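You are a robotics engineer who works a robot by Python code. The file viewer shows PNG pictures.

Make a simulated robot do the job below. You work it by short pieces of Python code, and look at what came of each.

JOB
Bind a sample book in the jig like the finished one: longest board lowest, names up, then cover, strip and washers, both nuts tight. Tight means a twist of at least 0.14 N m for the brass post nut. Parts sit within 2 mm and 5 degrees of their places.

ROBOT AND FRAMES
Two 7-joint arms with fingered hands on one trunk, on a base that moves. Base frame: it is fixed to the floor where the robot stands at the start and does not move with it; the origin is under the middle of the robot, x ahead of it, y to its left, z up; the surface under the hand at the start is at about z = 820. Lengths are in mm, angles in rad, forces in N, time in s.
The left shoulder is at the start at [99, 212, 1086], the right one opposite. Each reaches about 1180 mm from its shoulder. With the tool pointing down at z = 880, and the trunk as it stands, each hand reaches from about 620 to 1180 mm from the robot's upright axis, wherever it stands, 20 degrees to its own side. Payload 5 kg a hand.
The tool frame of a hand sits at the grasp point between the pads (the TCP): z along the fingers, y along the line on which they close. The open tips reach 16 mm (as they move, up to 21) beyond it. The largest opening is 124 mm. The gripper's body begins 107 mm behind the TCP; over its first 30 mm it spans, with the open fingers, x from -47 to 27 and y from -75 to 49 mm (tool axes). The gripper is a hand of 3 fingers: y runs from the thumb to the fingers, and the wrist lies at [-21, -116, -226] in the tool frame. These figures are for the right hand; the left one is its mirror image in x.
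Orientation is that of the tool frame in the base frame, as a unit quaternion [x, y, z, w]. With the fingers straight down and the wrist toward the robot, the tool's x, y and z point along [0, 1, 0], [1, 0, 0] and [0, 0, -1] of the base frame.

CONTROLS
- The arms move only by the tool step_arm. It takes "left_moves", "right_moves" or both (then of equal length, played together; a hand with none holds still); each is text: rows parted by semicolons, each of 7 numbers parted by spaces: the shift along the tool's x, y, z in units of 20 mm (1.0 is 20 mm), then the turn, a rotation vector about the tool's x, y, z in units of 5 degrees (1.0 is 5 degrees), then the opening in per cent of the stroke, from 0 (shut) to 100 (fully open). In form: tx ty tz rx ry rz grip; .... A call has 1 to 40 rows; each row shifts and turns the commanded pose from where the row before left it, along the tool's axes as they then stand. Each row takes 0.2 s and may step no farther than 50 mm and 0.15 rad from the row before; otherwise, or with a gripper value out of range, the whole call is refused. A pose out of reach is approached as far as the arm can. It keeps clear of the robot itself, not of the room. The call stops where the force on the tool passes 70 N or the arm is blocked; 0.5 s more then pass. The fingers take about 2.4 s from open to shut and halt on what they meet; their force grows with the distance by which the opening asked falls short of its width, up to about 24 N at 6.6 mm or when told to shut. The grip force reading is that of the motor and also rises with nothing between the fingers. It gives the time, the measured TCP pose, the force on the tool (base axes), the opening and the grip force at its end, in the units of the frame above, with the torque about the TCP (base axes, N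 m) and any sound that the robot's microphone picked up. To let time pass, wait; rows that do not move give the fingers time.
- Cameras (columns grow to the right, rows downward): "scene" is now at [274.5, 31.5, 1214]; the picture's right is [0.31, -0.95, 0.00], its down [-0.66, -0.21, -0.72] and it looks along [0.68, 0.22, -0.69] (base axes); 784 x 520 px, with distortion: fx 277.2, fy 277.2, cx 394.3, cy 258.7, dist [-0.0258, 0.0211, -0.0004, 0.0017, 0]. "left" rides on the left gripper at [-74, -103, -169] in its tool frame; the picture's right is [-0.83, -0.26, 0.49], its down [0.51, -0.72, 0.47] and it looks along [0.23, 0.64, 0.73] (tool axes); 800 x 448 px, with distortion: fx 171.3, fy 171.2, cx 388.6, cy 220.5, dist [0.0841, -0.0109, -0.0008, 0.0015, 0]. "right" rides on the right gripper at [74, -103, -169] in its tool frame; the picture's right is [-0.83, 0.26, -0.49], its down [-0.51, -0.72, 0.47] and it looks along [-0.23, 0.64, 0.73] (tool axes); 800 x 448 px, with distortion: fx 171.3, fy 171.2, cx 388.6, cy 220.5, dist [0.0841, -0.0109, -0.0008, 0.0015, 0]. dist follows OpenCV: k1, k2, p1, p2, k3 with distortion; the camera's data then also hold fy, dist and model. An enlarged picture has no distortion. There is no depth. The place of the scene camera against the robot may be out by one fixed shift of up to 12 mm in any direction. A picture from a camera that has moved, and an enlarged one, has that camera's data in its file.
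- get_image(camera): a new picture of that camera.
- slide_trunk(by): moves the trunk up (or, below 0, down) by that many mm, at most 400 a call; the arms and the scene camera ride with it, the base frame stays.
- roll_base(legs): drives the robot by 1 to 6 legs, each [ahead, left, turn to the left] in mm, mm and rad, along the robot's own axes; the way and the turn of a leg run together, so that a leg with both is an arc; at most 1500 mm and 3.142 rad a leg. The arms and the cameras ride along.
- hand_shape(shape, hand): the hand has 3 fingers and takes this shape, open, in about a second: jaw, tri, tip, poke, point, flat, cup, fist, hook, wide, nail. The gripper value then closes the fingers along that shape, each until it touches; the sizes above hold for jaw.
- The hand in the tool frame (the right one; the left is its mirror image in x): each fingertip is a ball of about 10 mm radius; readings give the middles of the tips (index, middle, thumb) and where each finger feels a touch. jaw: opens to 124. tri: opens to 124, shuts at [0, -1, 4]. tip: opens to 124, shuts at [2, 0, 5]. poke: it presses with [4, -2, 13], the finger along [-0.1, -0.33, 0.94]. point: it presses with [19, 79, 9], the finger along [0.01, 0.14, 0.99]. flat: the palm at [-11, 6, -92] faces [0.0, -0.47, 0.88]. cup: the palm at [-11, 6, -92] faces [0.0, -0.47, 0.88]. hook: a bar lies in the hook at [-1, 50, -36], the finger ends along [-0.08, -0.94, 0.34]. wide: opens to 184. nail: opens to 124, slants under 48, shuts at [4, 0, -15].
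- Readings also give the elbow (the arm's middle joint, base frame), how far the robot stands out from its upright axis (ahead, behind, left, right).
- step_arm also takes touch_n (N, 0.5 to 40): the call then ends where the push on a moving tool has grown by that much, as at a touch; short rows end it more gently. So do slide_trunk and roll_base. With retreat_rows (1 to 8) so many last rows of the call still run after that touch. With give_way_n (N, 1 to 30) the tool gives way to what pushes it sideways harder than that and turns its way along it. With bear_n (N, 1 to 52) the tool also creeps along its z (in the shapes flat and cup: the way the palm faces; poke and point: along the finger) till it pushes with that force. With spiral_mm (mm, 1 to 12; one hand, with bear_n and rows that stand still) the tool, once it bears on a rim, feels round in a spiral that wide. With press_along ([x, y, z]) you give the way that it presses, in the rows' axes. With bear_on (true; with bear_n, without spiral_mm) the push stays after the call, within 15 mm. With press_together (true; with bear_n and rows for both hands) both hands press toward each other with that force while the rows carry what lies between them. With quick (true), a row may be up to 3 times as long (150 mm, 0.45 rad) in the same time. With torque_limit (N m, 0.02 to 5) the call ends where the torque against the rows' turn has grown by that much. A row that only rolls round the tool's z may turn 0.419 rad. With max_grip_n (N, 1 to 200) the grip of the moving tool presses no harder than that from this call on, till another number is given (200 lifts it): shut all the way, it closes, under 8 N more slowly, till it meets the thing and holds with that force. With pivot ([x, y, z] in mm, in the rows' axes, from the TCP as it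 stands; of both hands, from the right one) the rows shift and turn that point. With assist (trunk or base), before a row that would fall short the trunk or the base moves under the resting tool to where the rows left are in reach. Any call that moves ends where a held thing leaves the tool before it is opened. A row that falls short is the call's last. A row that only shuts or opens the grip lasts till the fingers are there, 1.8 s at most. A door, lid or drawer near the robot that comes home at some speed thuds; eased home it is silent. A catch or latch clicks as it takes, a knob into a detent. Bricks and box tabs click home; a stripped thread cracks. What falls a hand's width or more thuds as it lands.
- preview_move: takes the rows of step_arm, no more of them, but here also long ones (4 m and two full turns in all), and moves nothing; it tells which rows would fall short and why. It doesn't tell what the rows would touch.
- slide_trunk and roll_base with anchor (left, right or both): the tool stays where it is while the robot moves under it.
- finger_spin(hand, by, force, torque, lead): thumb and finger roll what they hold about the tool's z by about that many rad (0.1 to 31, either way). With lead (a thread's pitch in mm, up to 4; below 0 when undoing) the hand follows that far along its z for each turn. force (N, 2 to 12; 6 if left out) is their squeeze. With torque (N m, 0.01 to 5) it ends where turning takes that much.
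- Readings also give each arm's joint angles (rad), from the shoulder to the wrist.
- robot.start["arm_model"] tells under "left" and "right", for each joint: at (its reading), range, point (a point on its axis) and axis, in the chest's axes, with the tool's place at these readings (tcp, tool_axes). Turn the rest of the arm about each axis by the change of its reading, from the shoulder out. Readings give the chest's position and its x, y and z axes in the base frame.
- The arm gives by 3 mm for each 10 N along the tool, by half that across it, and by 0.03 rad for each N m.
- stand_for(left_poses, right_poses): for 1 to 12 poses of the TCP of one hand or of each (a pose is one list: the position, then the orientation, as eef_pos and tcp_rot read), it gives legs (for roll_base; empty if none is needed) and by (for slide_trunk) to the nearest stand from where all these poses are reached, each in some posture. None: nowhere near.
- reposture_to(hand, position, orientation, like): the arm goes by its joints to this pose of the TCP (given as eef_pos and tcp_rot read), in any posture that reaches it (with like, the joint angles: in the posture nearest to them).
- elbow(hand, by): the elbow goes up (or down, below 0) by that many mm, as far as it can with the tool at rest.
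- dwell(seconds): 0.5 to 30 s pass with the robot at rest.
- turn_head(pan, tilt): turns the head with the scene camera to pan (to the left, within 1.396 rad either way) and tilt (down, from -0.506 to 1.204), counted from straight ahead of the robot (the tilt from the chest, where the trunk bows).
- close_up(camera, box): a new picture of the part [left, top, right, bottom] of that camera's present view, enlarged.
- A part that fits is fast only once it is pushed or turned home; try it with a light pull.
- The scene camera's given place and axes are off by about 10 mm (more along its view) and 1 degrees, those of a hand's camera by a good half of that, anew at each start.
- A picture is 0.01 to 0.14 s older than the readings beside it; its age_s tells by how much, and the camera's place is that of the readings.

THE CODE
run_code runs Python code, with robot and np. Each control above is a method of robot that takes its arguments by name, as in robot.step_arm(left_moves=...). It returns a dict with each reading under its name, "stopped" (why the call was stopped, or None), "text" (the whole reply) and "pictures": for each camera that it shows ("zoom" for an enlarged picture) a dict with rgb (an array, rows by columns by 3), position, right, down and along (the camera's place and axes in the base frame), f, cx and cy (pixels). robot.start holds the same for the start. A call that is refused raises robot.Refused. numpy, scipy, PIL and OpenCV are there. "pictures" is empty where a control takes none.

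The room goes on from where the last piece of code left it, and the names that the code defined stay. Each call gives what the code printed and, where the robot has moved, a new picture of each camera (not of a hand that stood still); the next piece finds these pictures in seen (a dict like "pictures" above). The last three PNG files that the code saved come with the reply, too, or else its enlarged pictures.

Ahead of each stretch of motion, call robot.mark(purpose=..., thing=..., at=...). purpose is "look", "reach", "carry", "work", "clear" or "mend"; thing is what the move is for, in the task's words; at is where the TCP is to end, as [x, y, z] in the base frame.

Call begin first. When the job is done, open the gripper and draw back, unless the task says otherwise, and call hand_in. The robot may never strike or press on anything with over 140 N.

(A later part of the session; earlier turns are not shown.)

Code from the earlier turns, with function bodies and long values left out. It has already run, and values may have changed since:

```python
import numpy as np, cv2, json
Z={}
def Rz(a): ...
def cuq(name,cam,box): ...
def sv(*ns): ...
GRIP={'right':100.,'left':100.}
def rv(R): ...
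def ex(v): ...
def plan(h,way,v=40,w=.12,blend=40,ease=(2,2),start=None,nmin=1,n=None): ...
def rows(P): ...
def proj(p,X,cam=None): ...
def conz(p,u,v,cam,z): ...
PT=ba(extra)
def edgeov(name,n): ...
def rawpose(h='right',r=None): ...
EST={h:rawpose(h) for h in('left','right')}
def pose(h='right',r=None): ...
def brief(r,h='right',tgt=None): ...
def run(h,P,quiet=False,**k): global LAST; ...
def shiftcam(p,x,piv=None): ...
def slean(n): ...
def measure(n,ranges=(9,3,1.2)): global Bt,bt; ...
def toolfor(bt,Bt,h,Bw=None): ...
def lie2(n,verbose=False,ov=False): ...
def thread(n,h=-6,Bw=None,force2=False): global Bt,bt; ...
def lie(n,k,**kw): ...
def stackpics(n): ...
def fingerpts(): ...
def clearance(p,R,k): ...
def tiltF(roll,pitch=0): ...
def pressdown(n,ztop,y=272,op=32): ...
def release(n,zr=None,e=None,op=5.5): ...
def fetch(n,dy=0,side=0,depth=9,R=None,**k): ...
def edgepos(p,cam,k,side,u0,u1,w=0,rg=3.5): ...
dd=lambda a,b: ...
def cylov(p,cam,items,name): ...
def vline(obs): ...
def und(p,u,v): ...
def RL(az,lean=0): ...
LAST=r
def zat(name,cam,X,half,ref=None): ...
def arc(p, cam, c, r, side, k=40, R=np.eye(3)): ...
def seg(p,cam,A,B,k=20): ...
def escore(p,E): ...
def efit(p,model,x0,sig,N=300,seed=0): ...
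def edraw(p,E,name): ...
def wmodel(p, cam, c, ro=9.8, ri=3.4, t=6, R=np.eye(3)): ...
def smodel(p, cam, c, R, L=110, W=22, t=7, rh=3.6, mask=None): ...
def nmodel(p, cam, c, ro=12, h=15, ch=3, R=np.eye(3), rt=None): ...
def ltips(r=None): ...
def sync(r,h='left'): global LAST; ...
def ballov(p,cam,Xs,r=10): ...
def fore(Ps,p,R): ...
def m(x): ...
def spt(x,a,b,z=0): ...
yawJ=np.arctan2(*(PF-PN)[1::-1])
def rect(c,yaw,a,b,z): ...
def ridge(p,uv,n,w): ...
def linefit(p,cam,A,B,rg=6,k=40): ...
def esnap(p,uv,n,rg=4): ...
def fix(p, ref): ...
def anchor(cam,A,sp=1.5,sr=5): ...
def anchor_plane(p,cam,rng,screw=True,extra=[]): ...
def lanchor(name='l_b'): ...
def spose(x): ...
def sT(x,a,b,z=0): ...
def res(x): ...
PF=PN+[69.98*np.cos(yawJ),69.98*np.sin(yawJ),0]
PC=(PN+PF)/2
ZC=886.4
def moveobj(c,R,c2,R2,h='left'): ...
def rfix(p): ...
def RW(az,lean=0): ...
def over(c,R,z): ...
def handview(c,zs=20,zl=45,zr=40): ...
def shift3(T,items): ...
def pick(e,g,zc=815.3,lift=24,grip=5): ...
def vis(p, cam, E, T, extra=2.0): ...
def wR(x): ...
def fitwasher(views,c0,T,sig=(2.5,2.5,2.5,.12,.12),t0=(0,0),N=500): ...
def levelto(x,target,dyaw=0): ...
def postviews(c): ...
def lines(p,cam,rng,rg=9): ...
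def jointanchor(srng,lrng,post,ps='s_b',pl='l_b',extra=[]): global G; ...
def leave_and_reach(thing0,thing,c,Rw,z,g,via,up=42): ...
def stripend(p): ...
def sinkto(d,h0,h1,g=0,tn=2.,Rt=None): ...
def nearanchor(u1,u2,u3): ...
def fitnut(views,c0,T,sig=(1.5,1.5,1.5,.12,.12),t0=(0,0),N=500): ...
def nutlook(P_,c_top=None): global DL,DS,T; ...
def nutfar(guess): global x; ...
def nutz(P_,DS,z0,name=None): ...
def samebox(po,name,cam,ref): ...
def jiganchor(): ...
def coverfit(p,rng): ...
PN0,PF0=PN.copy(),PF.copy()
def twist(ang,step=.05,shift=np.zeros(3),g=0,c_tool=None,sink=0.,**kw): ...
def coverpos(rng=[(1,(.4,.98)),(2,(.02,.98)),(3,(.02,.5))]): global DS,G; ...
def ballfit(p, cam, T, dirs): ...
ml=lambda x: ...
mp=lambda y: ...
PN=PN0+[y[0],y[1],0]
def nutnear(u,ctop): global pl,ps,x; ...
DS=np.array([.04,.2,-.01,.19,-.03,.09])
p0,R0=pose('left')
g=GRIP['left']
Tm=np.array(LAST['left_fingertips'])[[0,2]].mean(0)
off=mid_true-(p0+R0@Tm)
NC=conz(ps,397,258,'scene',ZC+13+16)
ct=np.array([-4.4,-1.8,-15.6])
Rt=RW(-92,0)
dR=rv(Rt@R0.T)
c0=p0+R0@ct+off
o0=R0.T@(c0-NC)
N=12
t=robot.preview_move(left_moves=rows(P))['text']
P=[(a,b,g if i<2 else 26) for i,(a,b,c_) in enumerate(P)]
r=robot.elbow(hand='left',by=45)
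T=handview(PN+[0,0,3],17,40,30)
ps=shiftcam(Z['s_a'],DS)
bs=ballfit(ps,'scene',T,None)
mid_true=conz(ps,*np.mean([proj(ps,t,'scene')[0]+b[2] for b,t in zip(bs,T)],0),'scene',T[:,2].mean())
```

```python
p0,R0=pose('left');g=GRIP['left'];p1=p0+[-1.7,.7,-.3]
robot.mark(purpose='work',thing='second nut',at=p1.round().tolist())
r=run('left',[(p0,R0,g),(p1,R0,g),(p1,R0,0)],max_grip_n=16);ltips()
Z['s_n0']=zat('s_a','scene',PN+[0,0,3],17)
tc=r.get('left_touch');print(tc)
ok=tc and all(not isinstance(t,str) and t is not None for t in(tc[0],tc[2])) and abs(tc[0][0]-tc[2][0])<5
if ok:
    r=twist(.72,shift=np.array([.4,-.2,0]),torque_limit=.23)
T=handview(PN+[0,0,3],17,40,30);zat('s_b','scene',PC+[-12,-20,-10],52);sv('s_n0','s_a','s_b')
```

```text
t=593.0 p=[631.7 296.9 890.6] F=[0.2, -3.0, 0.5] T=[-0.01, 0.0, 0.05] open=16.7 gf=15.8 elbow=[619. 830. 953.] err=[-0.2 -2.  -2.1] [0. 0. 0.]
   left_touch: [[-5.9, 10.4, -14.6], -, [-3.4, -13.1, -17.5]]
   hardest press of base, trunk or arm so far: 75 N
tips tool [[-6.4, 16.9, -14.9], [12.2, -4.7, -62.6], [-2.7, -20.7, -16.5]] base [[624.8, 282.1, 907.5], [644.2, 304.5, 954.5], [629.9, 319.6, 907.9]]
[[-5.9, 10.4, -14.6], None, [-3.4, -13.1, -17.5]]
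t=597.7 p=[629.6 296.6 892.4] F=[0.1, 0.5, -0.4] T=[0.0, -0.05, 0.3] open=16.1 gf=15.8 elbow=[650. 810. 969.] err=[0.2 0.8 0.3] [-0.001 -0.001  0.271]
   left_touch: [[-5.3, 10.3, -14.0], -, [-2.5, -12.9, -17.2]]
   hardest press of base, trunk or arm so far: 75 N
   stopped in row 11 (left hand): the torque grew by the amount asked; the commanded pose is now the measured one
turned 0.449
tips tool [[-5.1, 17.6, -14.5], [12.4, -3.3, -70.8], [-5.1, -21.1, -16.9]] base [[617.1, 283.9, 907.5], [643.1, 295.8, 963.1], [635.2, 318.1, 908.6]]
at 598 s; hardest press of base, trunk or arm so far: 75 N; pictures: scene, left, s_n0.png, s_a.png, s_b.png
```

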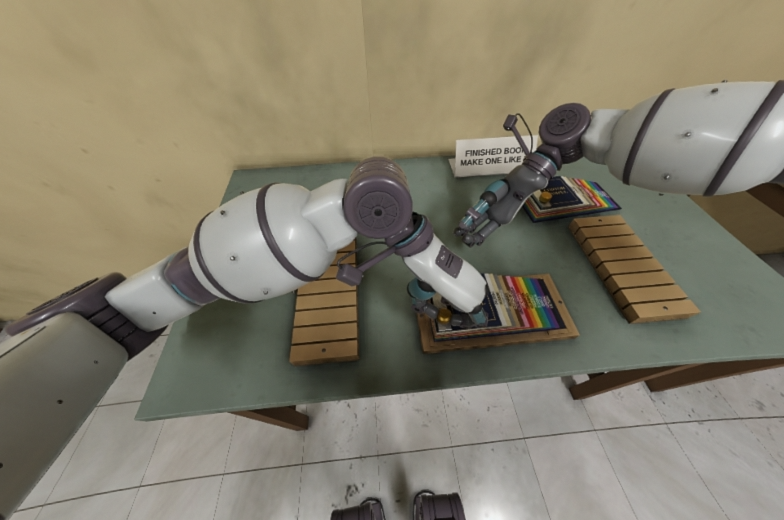

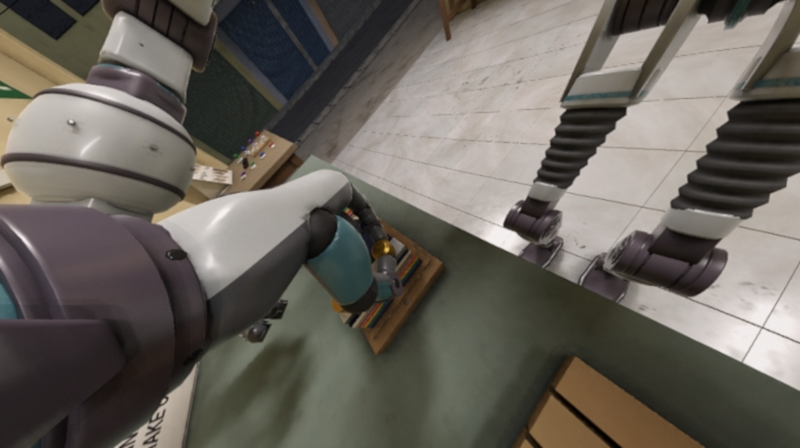

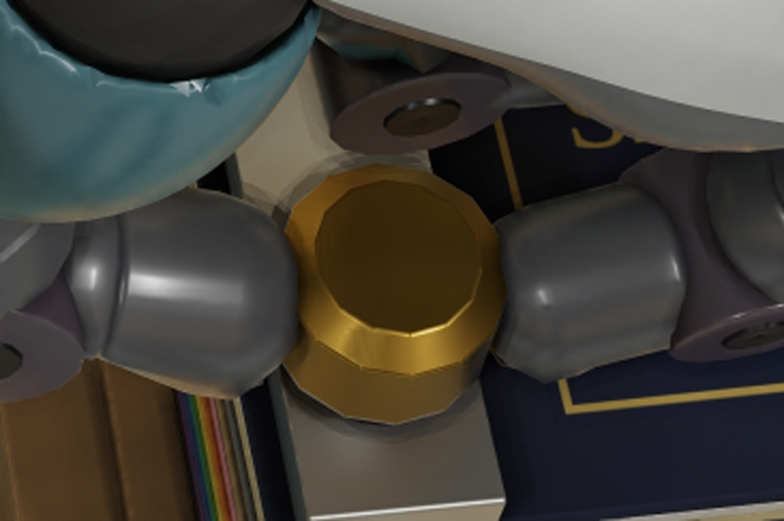

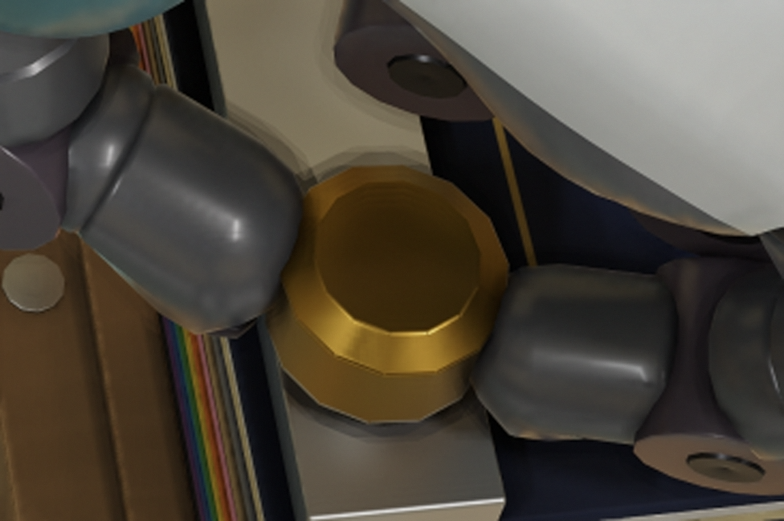

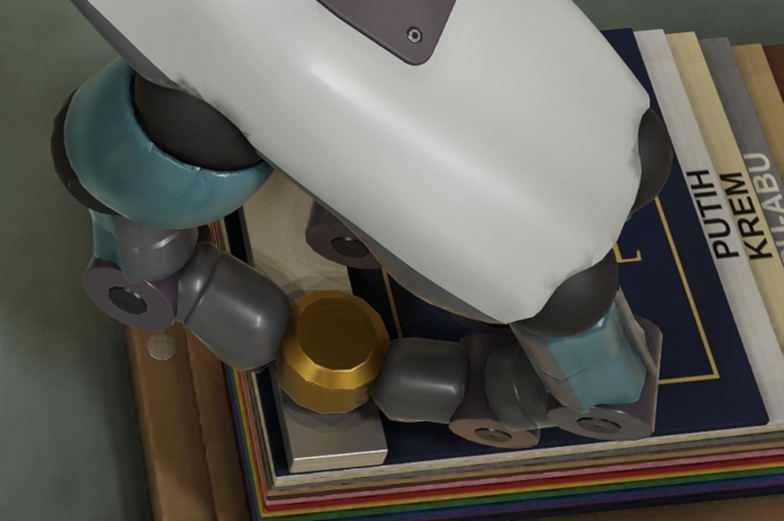

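```python
p0,R0=pose('left');tg=np.array([690,490,1010.]);Rt=RW(-100,0)
robot.mark(purpose='clear',thing='second nut',at=tg.round().tolist())
r=run('left',[(p0,R0,0),(p0,R0,30)])
p0,R0=pose('left')
P=plan('left',[(p0+[0,2,55],R0,32),(tg,Rt,80)],v=38,w=.1,blend=28,ease=(3,3));t=robot.preview_move(left_moves=rows(P))['text'];print(t.split('\n')[0]);assert t.startswith('every row')
r=run('left',P)
zat('s_far','scene',PF+[0,0,5],17);cv_=coverpos([(0,(.02,.98)),(1,(.02,.98)),(2,(.02,.98)),(3,(.02,.98))]);cuq('s_book','scene',[405,255,585,365]);sv('s_far','s_b','s_book')
```

```text
t=599.1 p=[629.6 296.6 892.5] F=[-0.3, -0.5, -0.6] T=[-0.02, -0.02, 0.01] open=38.5 gf=0.1 elbow=[648. 810. 971.] err=[0.  0.  0.1] [ 0.     0.002 -0.008]
   left_mean force: [-0.3, 0.19, 0.14]
   hardest press of base, trunk or arm so far: 75 N
every row is in reach
t=601.6 p=[ 692.1  489.9 1009.8] F=[0.3, 0.9, -0.2] T=[0.02, 0.01, 0.01] open=79.7 gf=0.1 elbow=[ 564.  980. 1065.] err=[ 2.1 -0.1 -0.2] [-0.004 -0.001 -0.006]
   hardest press of base, trunk or arm so far: 75 N
scene anchor [ 0.1   0.19  0.01  0.18 -0.09  0.09] [-0.05 -0.02]
cover shift [-0.71  0.64 -2.49]
at 602 s; hardest press of base, trunk or arm so far: 75 N; pictures: scene, left, s_far.png, s_b.png, s_book.png
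```

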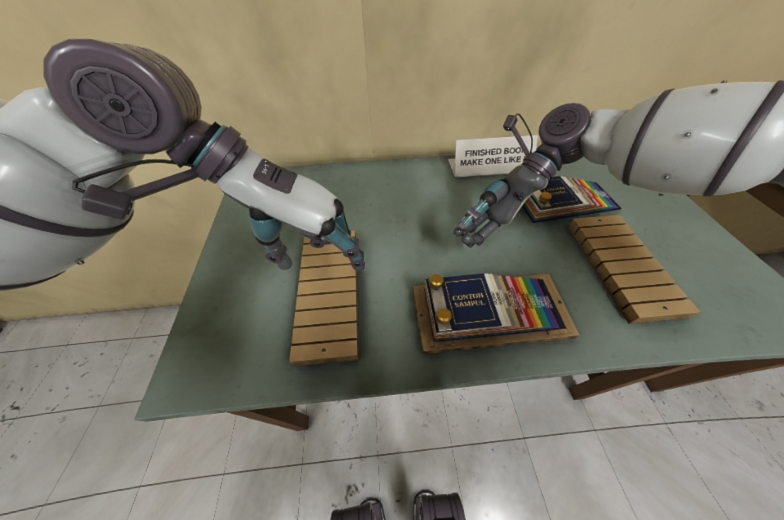

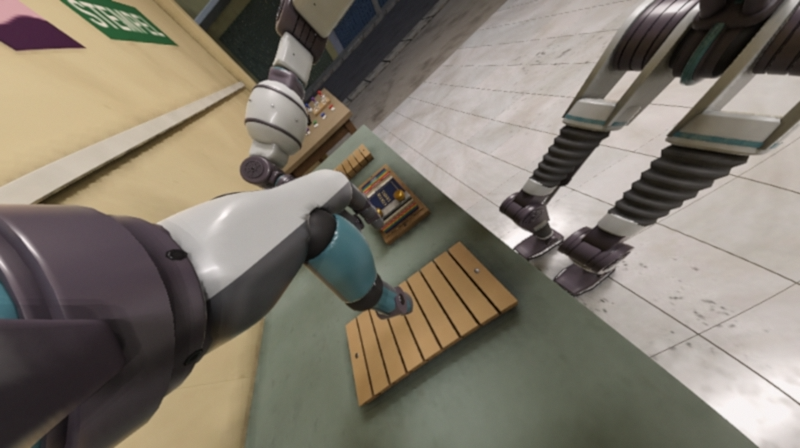

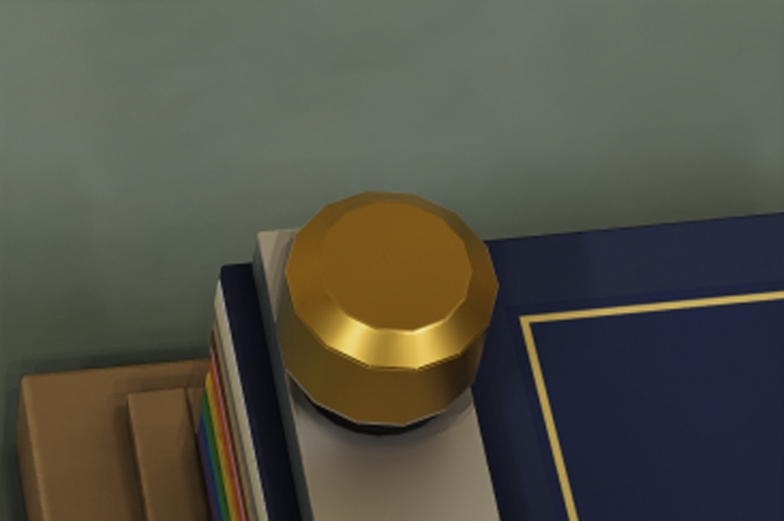

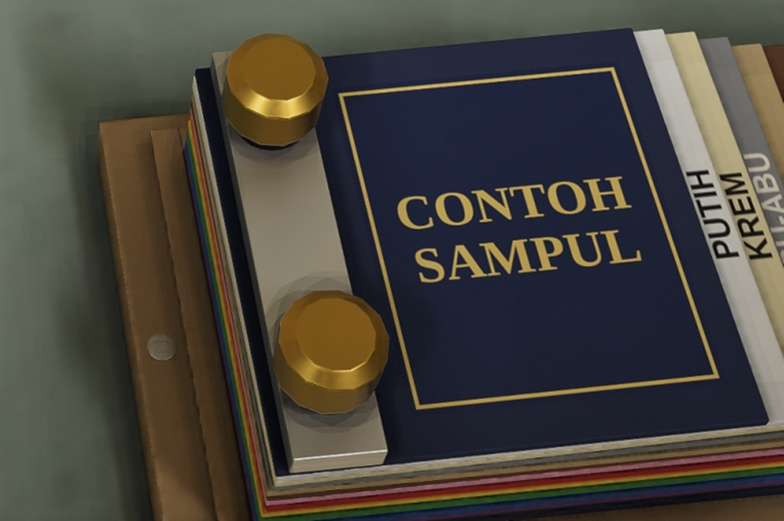

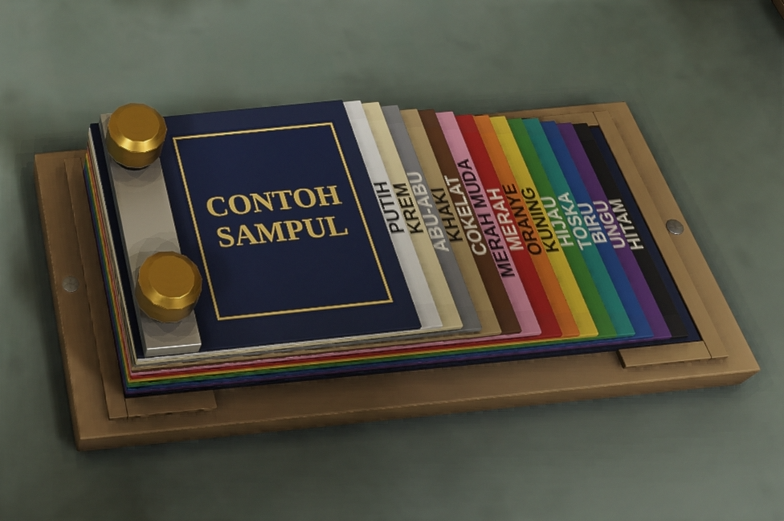

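```python
pA=shiftcam(cuq('e1','scene',[478,262,568,342]),DS);sv('e1')
pn_=shiftcam(cuq('e2','scene',[495,312,570,345]),DS);pf_=shiftcam(cuq('e3','scene',[478,262,553,295]),DS)
names=['hitam','ungu','biru','toska','hijau','kuning','oranye','merah','pink','cokelat','khaki','abu','krem','putih','cover']
Ls=[np.linalg.norm((PT[n+'L']-PT[n+'R'])[:2]) for n in names];print(np.round(Ls,1))
Ls=np.polyval(np.polyfit(range(15),Ls,1),range(15));print(Ls.round(1))
def postframe(sh): return (PN0+PF0)/2+[sh[0],sh[1],0],Rz(yawJ)
c0,RJ=postframe([-.55,.5]);En,Ef=[],[]
for k,n in enumerate(names):
    z=ZC-3*(14-k);L=Ls[k];res_=[]
    for p,sx,E in((pn_,-55,En),(pf_,55,Ef)):
        def m(x):
            T_=lambda a,b:np.r_[(c0+RJ@np.array([a+x[0],b+x[1],0]))[:2],z];ye=14-L
            return [seg(p,'scene',T_(sx,ye),T_(sx,ye+6),10),seg(p,'scene',T_(sx,ye),T_(sx-np.sign(sx)*10,ye),10)]
        x,s=efit(p,m,[0,0],[2.5,1.5],150);res_.append(x);E+=m(x)
    print(n,round(L),'near',res_[0].round(1),'far',res_[1].round(1))
edraw(pn_,En,'b');edraw(pf_,Ef,'c')
```

```text
[248.3 238.8 229.2 220.6 211.1 201.7 192.2 182.5 173.7 163.  154.3 145.1 135.2 126.  116.4]
[248.5 239.1 229.7 220.2 210.8 201.4 192.  182.5 173.1 163.7 154.3 144.8 135.4 126.  116.6]
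hitam 248 near [-1.7 -1.2] far [ 0.8 -0.8]
ungu 239 near [-0.2 -1.1] far [ 0.1 -0.7]
biru 230 near [-1.4 -1.1] far [ 0.2 -0.6]
toska 220 near [-2.4 -1. ] far [ 0.8 -0.7]
hijau 211 near [-0.5 -0.7] far [-0.  -0.4]
kuning 201 near [-0.2 -0.6] far [ 0.1 -0.6]
oranye 192 near [-1.3 -0.7] far [-0.2 -0.7]
merah 183 near [-2.3 -0.9] far [-0.8 -0.9]
pink 173 near [-0.3 -0.3] far [-0.1 -0.2]
cokelat 164 near [-1.4 -0.4] far [0.4 0.2]
khaki 154 near [-2.5  0.3] far [-0.5  0.2]
abu 145 near [-2.3 -0.2] far [0.7 0.6]
krem 135 near [ 1.2 -0.7] far [1.4 0.7]
putih 126 near [ 0.  -0.6] far [1.3 0.7]
cover 117 near [ 0.5 -0.1] far [0.6 0.7]
at 602 s; hardest press of base, trunk or arm so far: 75 N; pictures: e1.png, b.png, c.png
```

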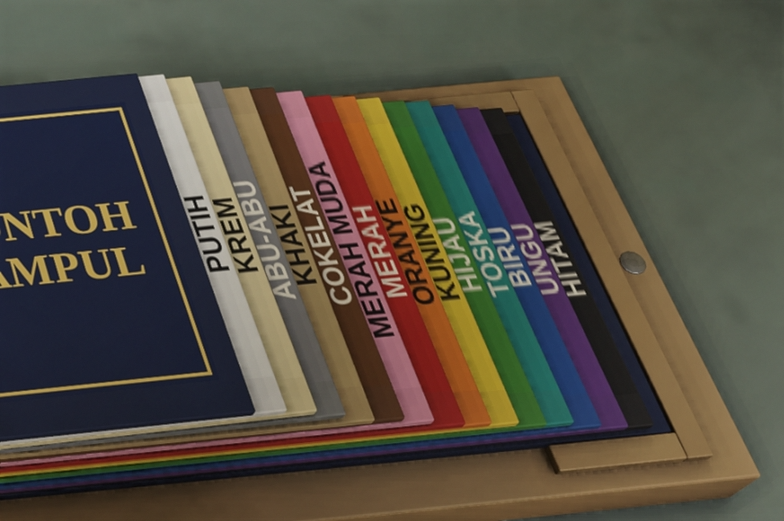

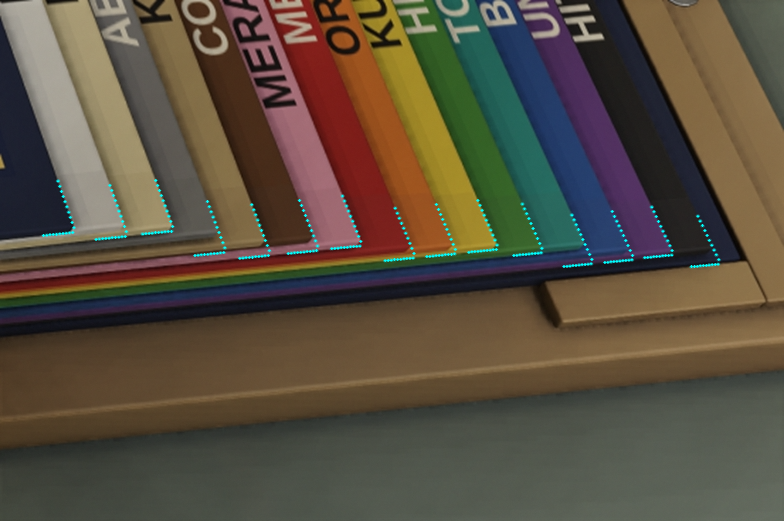

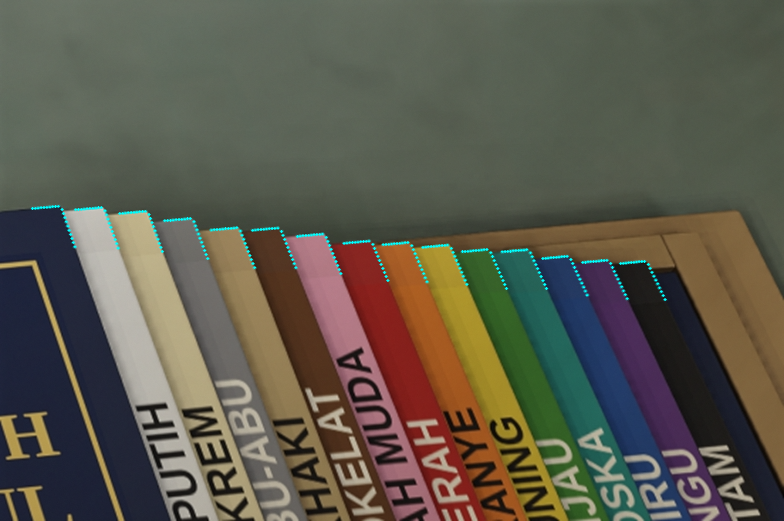

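```python
EST['right']=rawpose('right');p0,R0=pose('right');tg=p0+[-10,-70,120]
P=plan('right',[(p0+[0,-15,50],R0,25),(tg,R0,100)],v=30,w=.1,blend=30,ease=(2,2));t=robot.preview_move(right_moves=rows(P))['text'];print(t);assert t.startswith('every row')
robot.mark(purpose='clear',thing='sample book',at=tg.round().tolist())
r=run('right',P)
cuq('s_book','scene',[405,255,585,365]);zat('r_end','right',PC+[0,-10,-10],55);sv('s_book','r_end')
```

```text
every row is in reach
right fingertips at the last pose, as now bent (base frame): [[789.0, 163.0, 1042.0], [768.0, 151.0, 1042.0], [781.0, 159.0, 1069.0]]
t=604.3 p=[ 784.2  153.1 1054.8] F=[1.0, -0.2, -0.2] T=[0.03, 0.0, -0.05] open=65.2 gf=0.0 elbow=[ 484. -232. 1234.] err=[ 0.3 -2.6 -1.1] [ 0.    -0.    -0.003]
   hardest press of base, trunk or arm so far: 75 N
at 607 s; hardest press of base, trunk or arm so far: 75 N; pictures: scene, right, left, s_book.png, r_end.png
```

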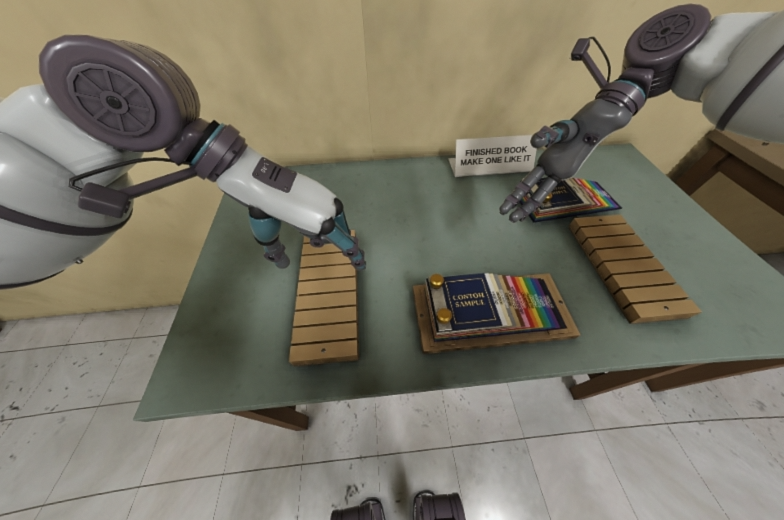

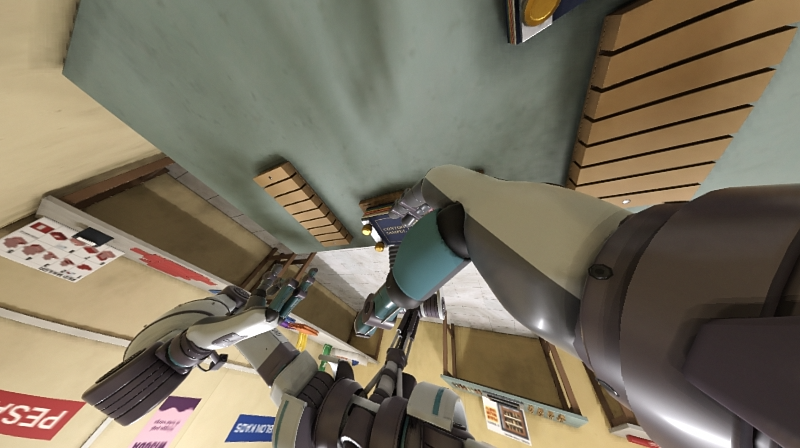

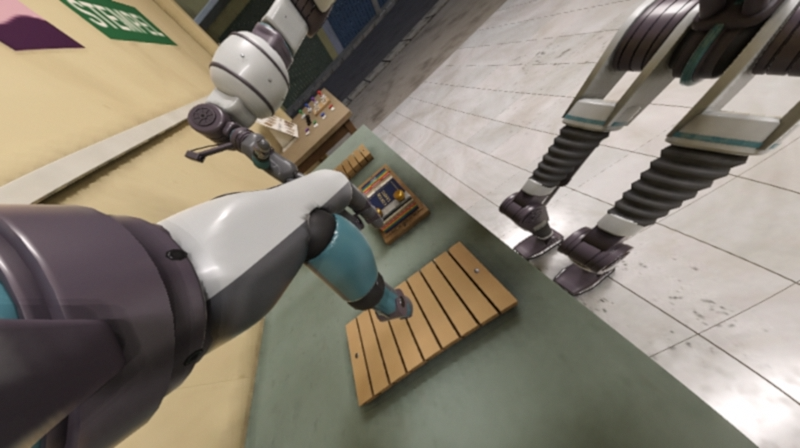

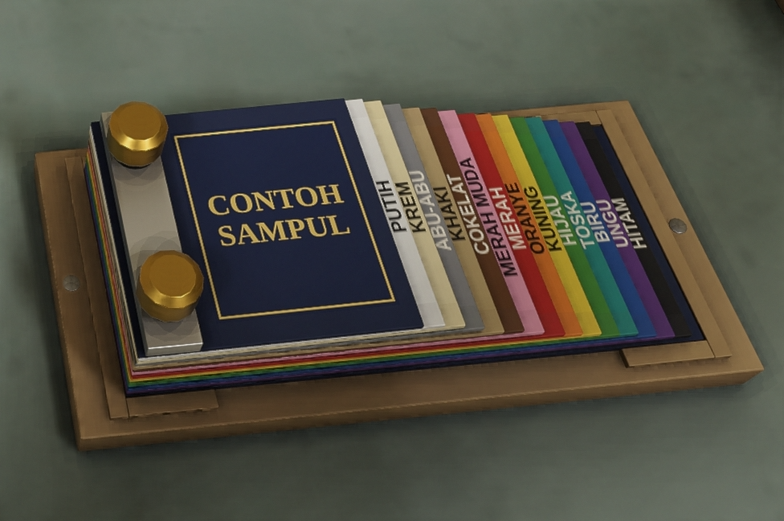

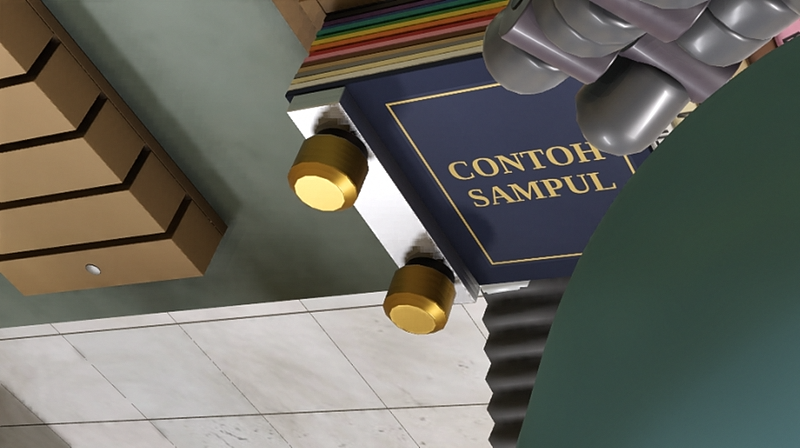

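Request:
hand_in()

```text
Handed in.
```

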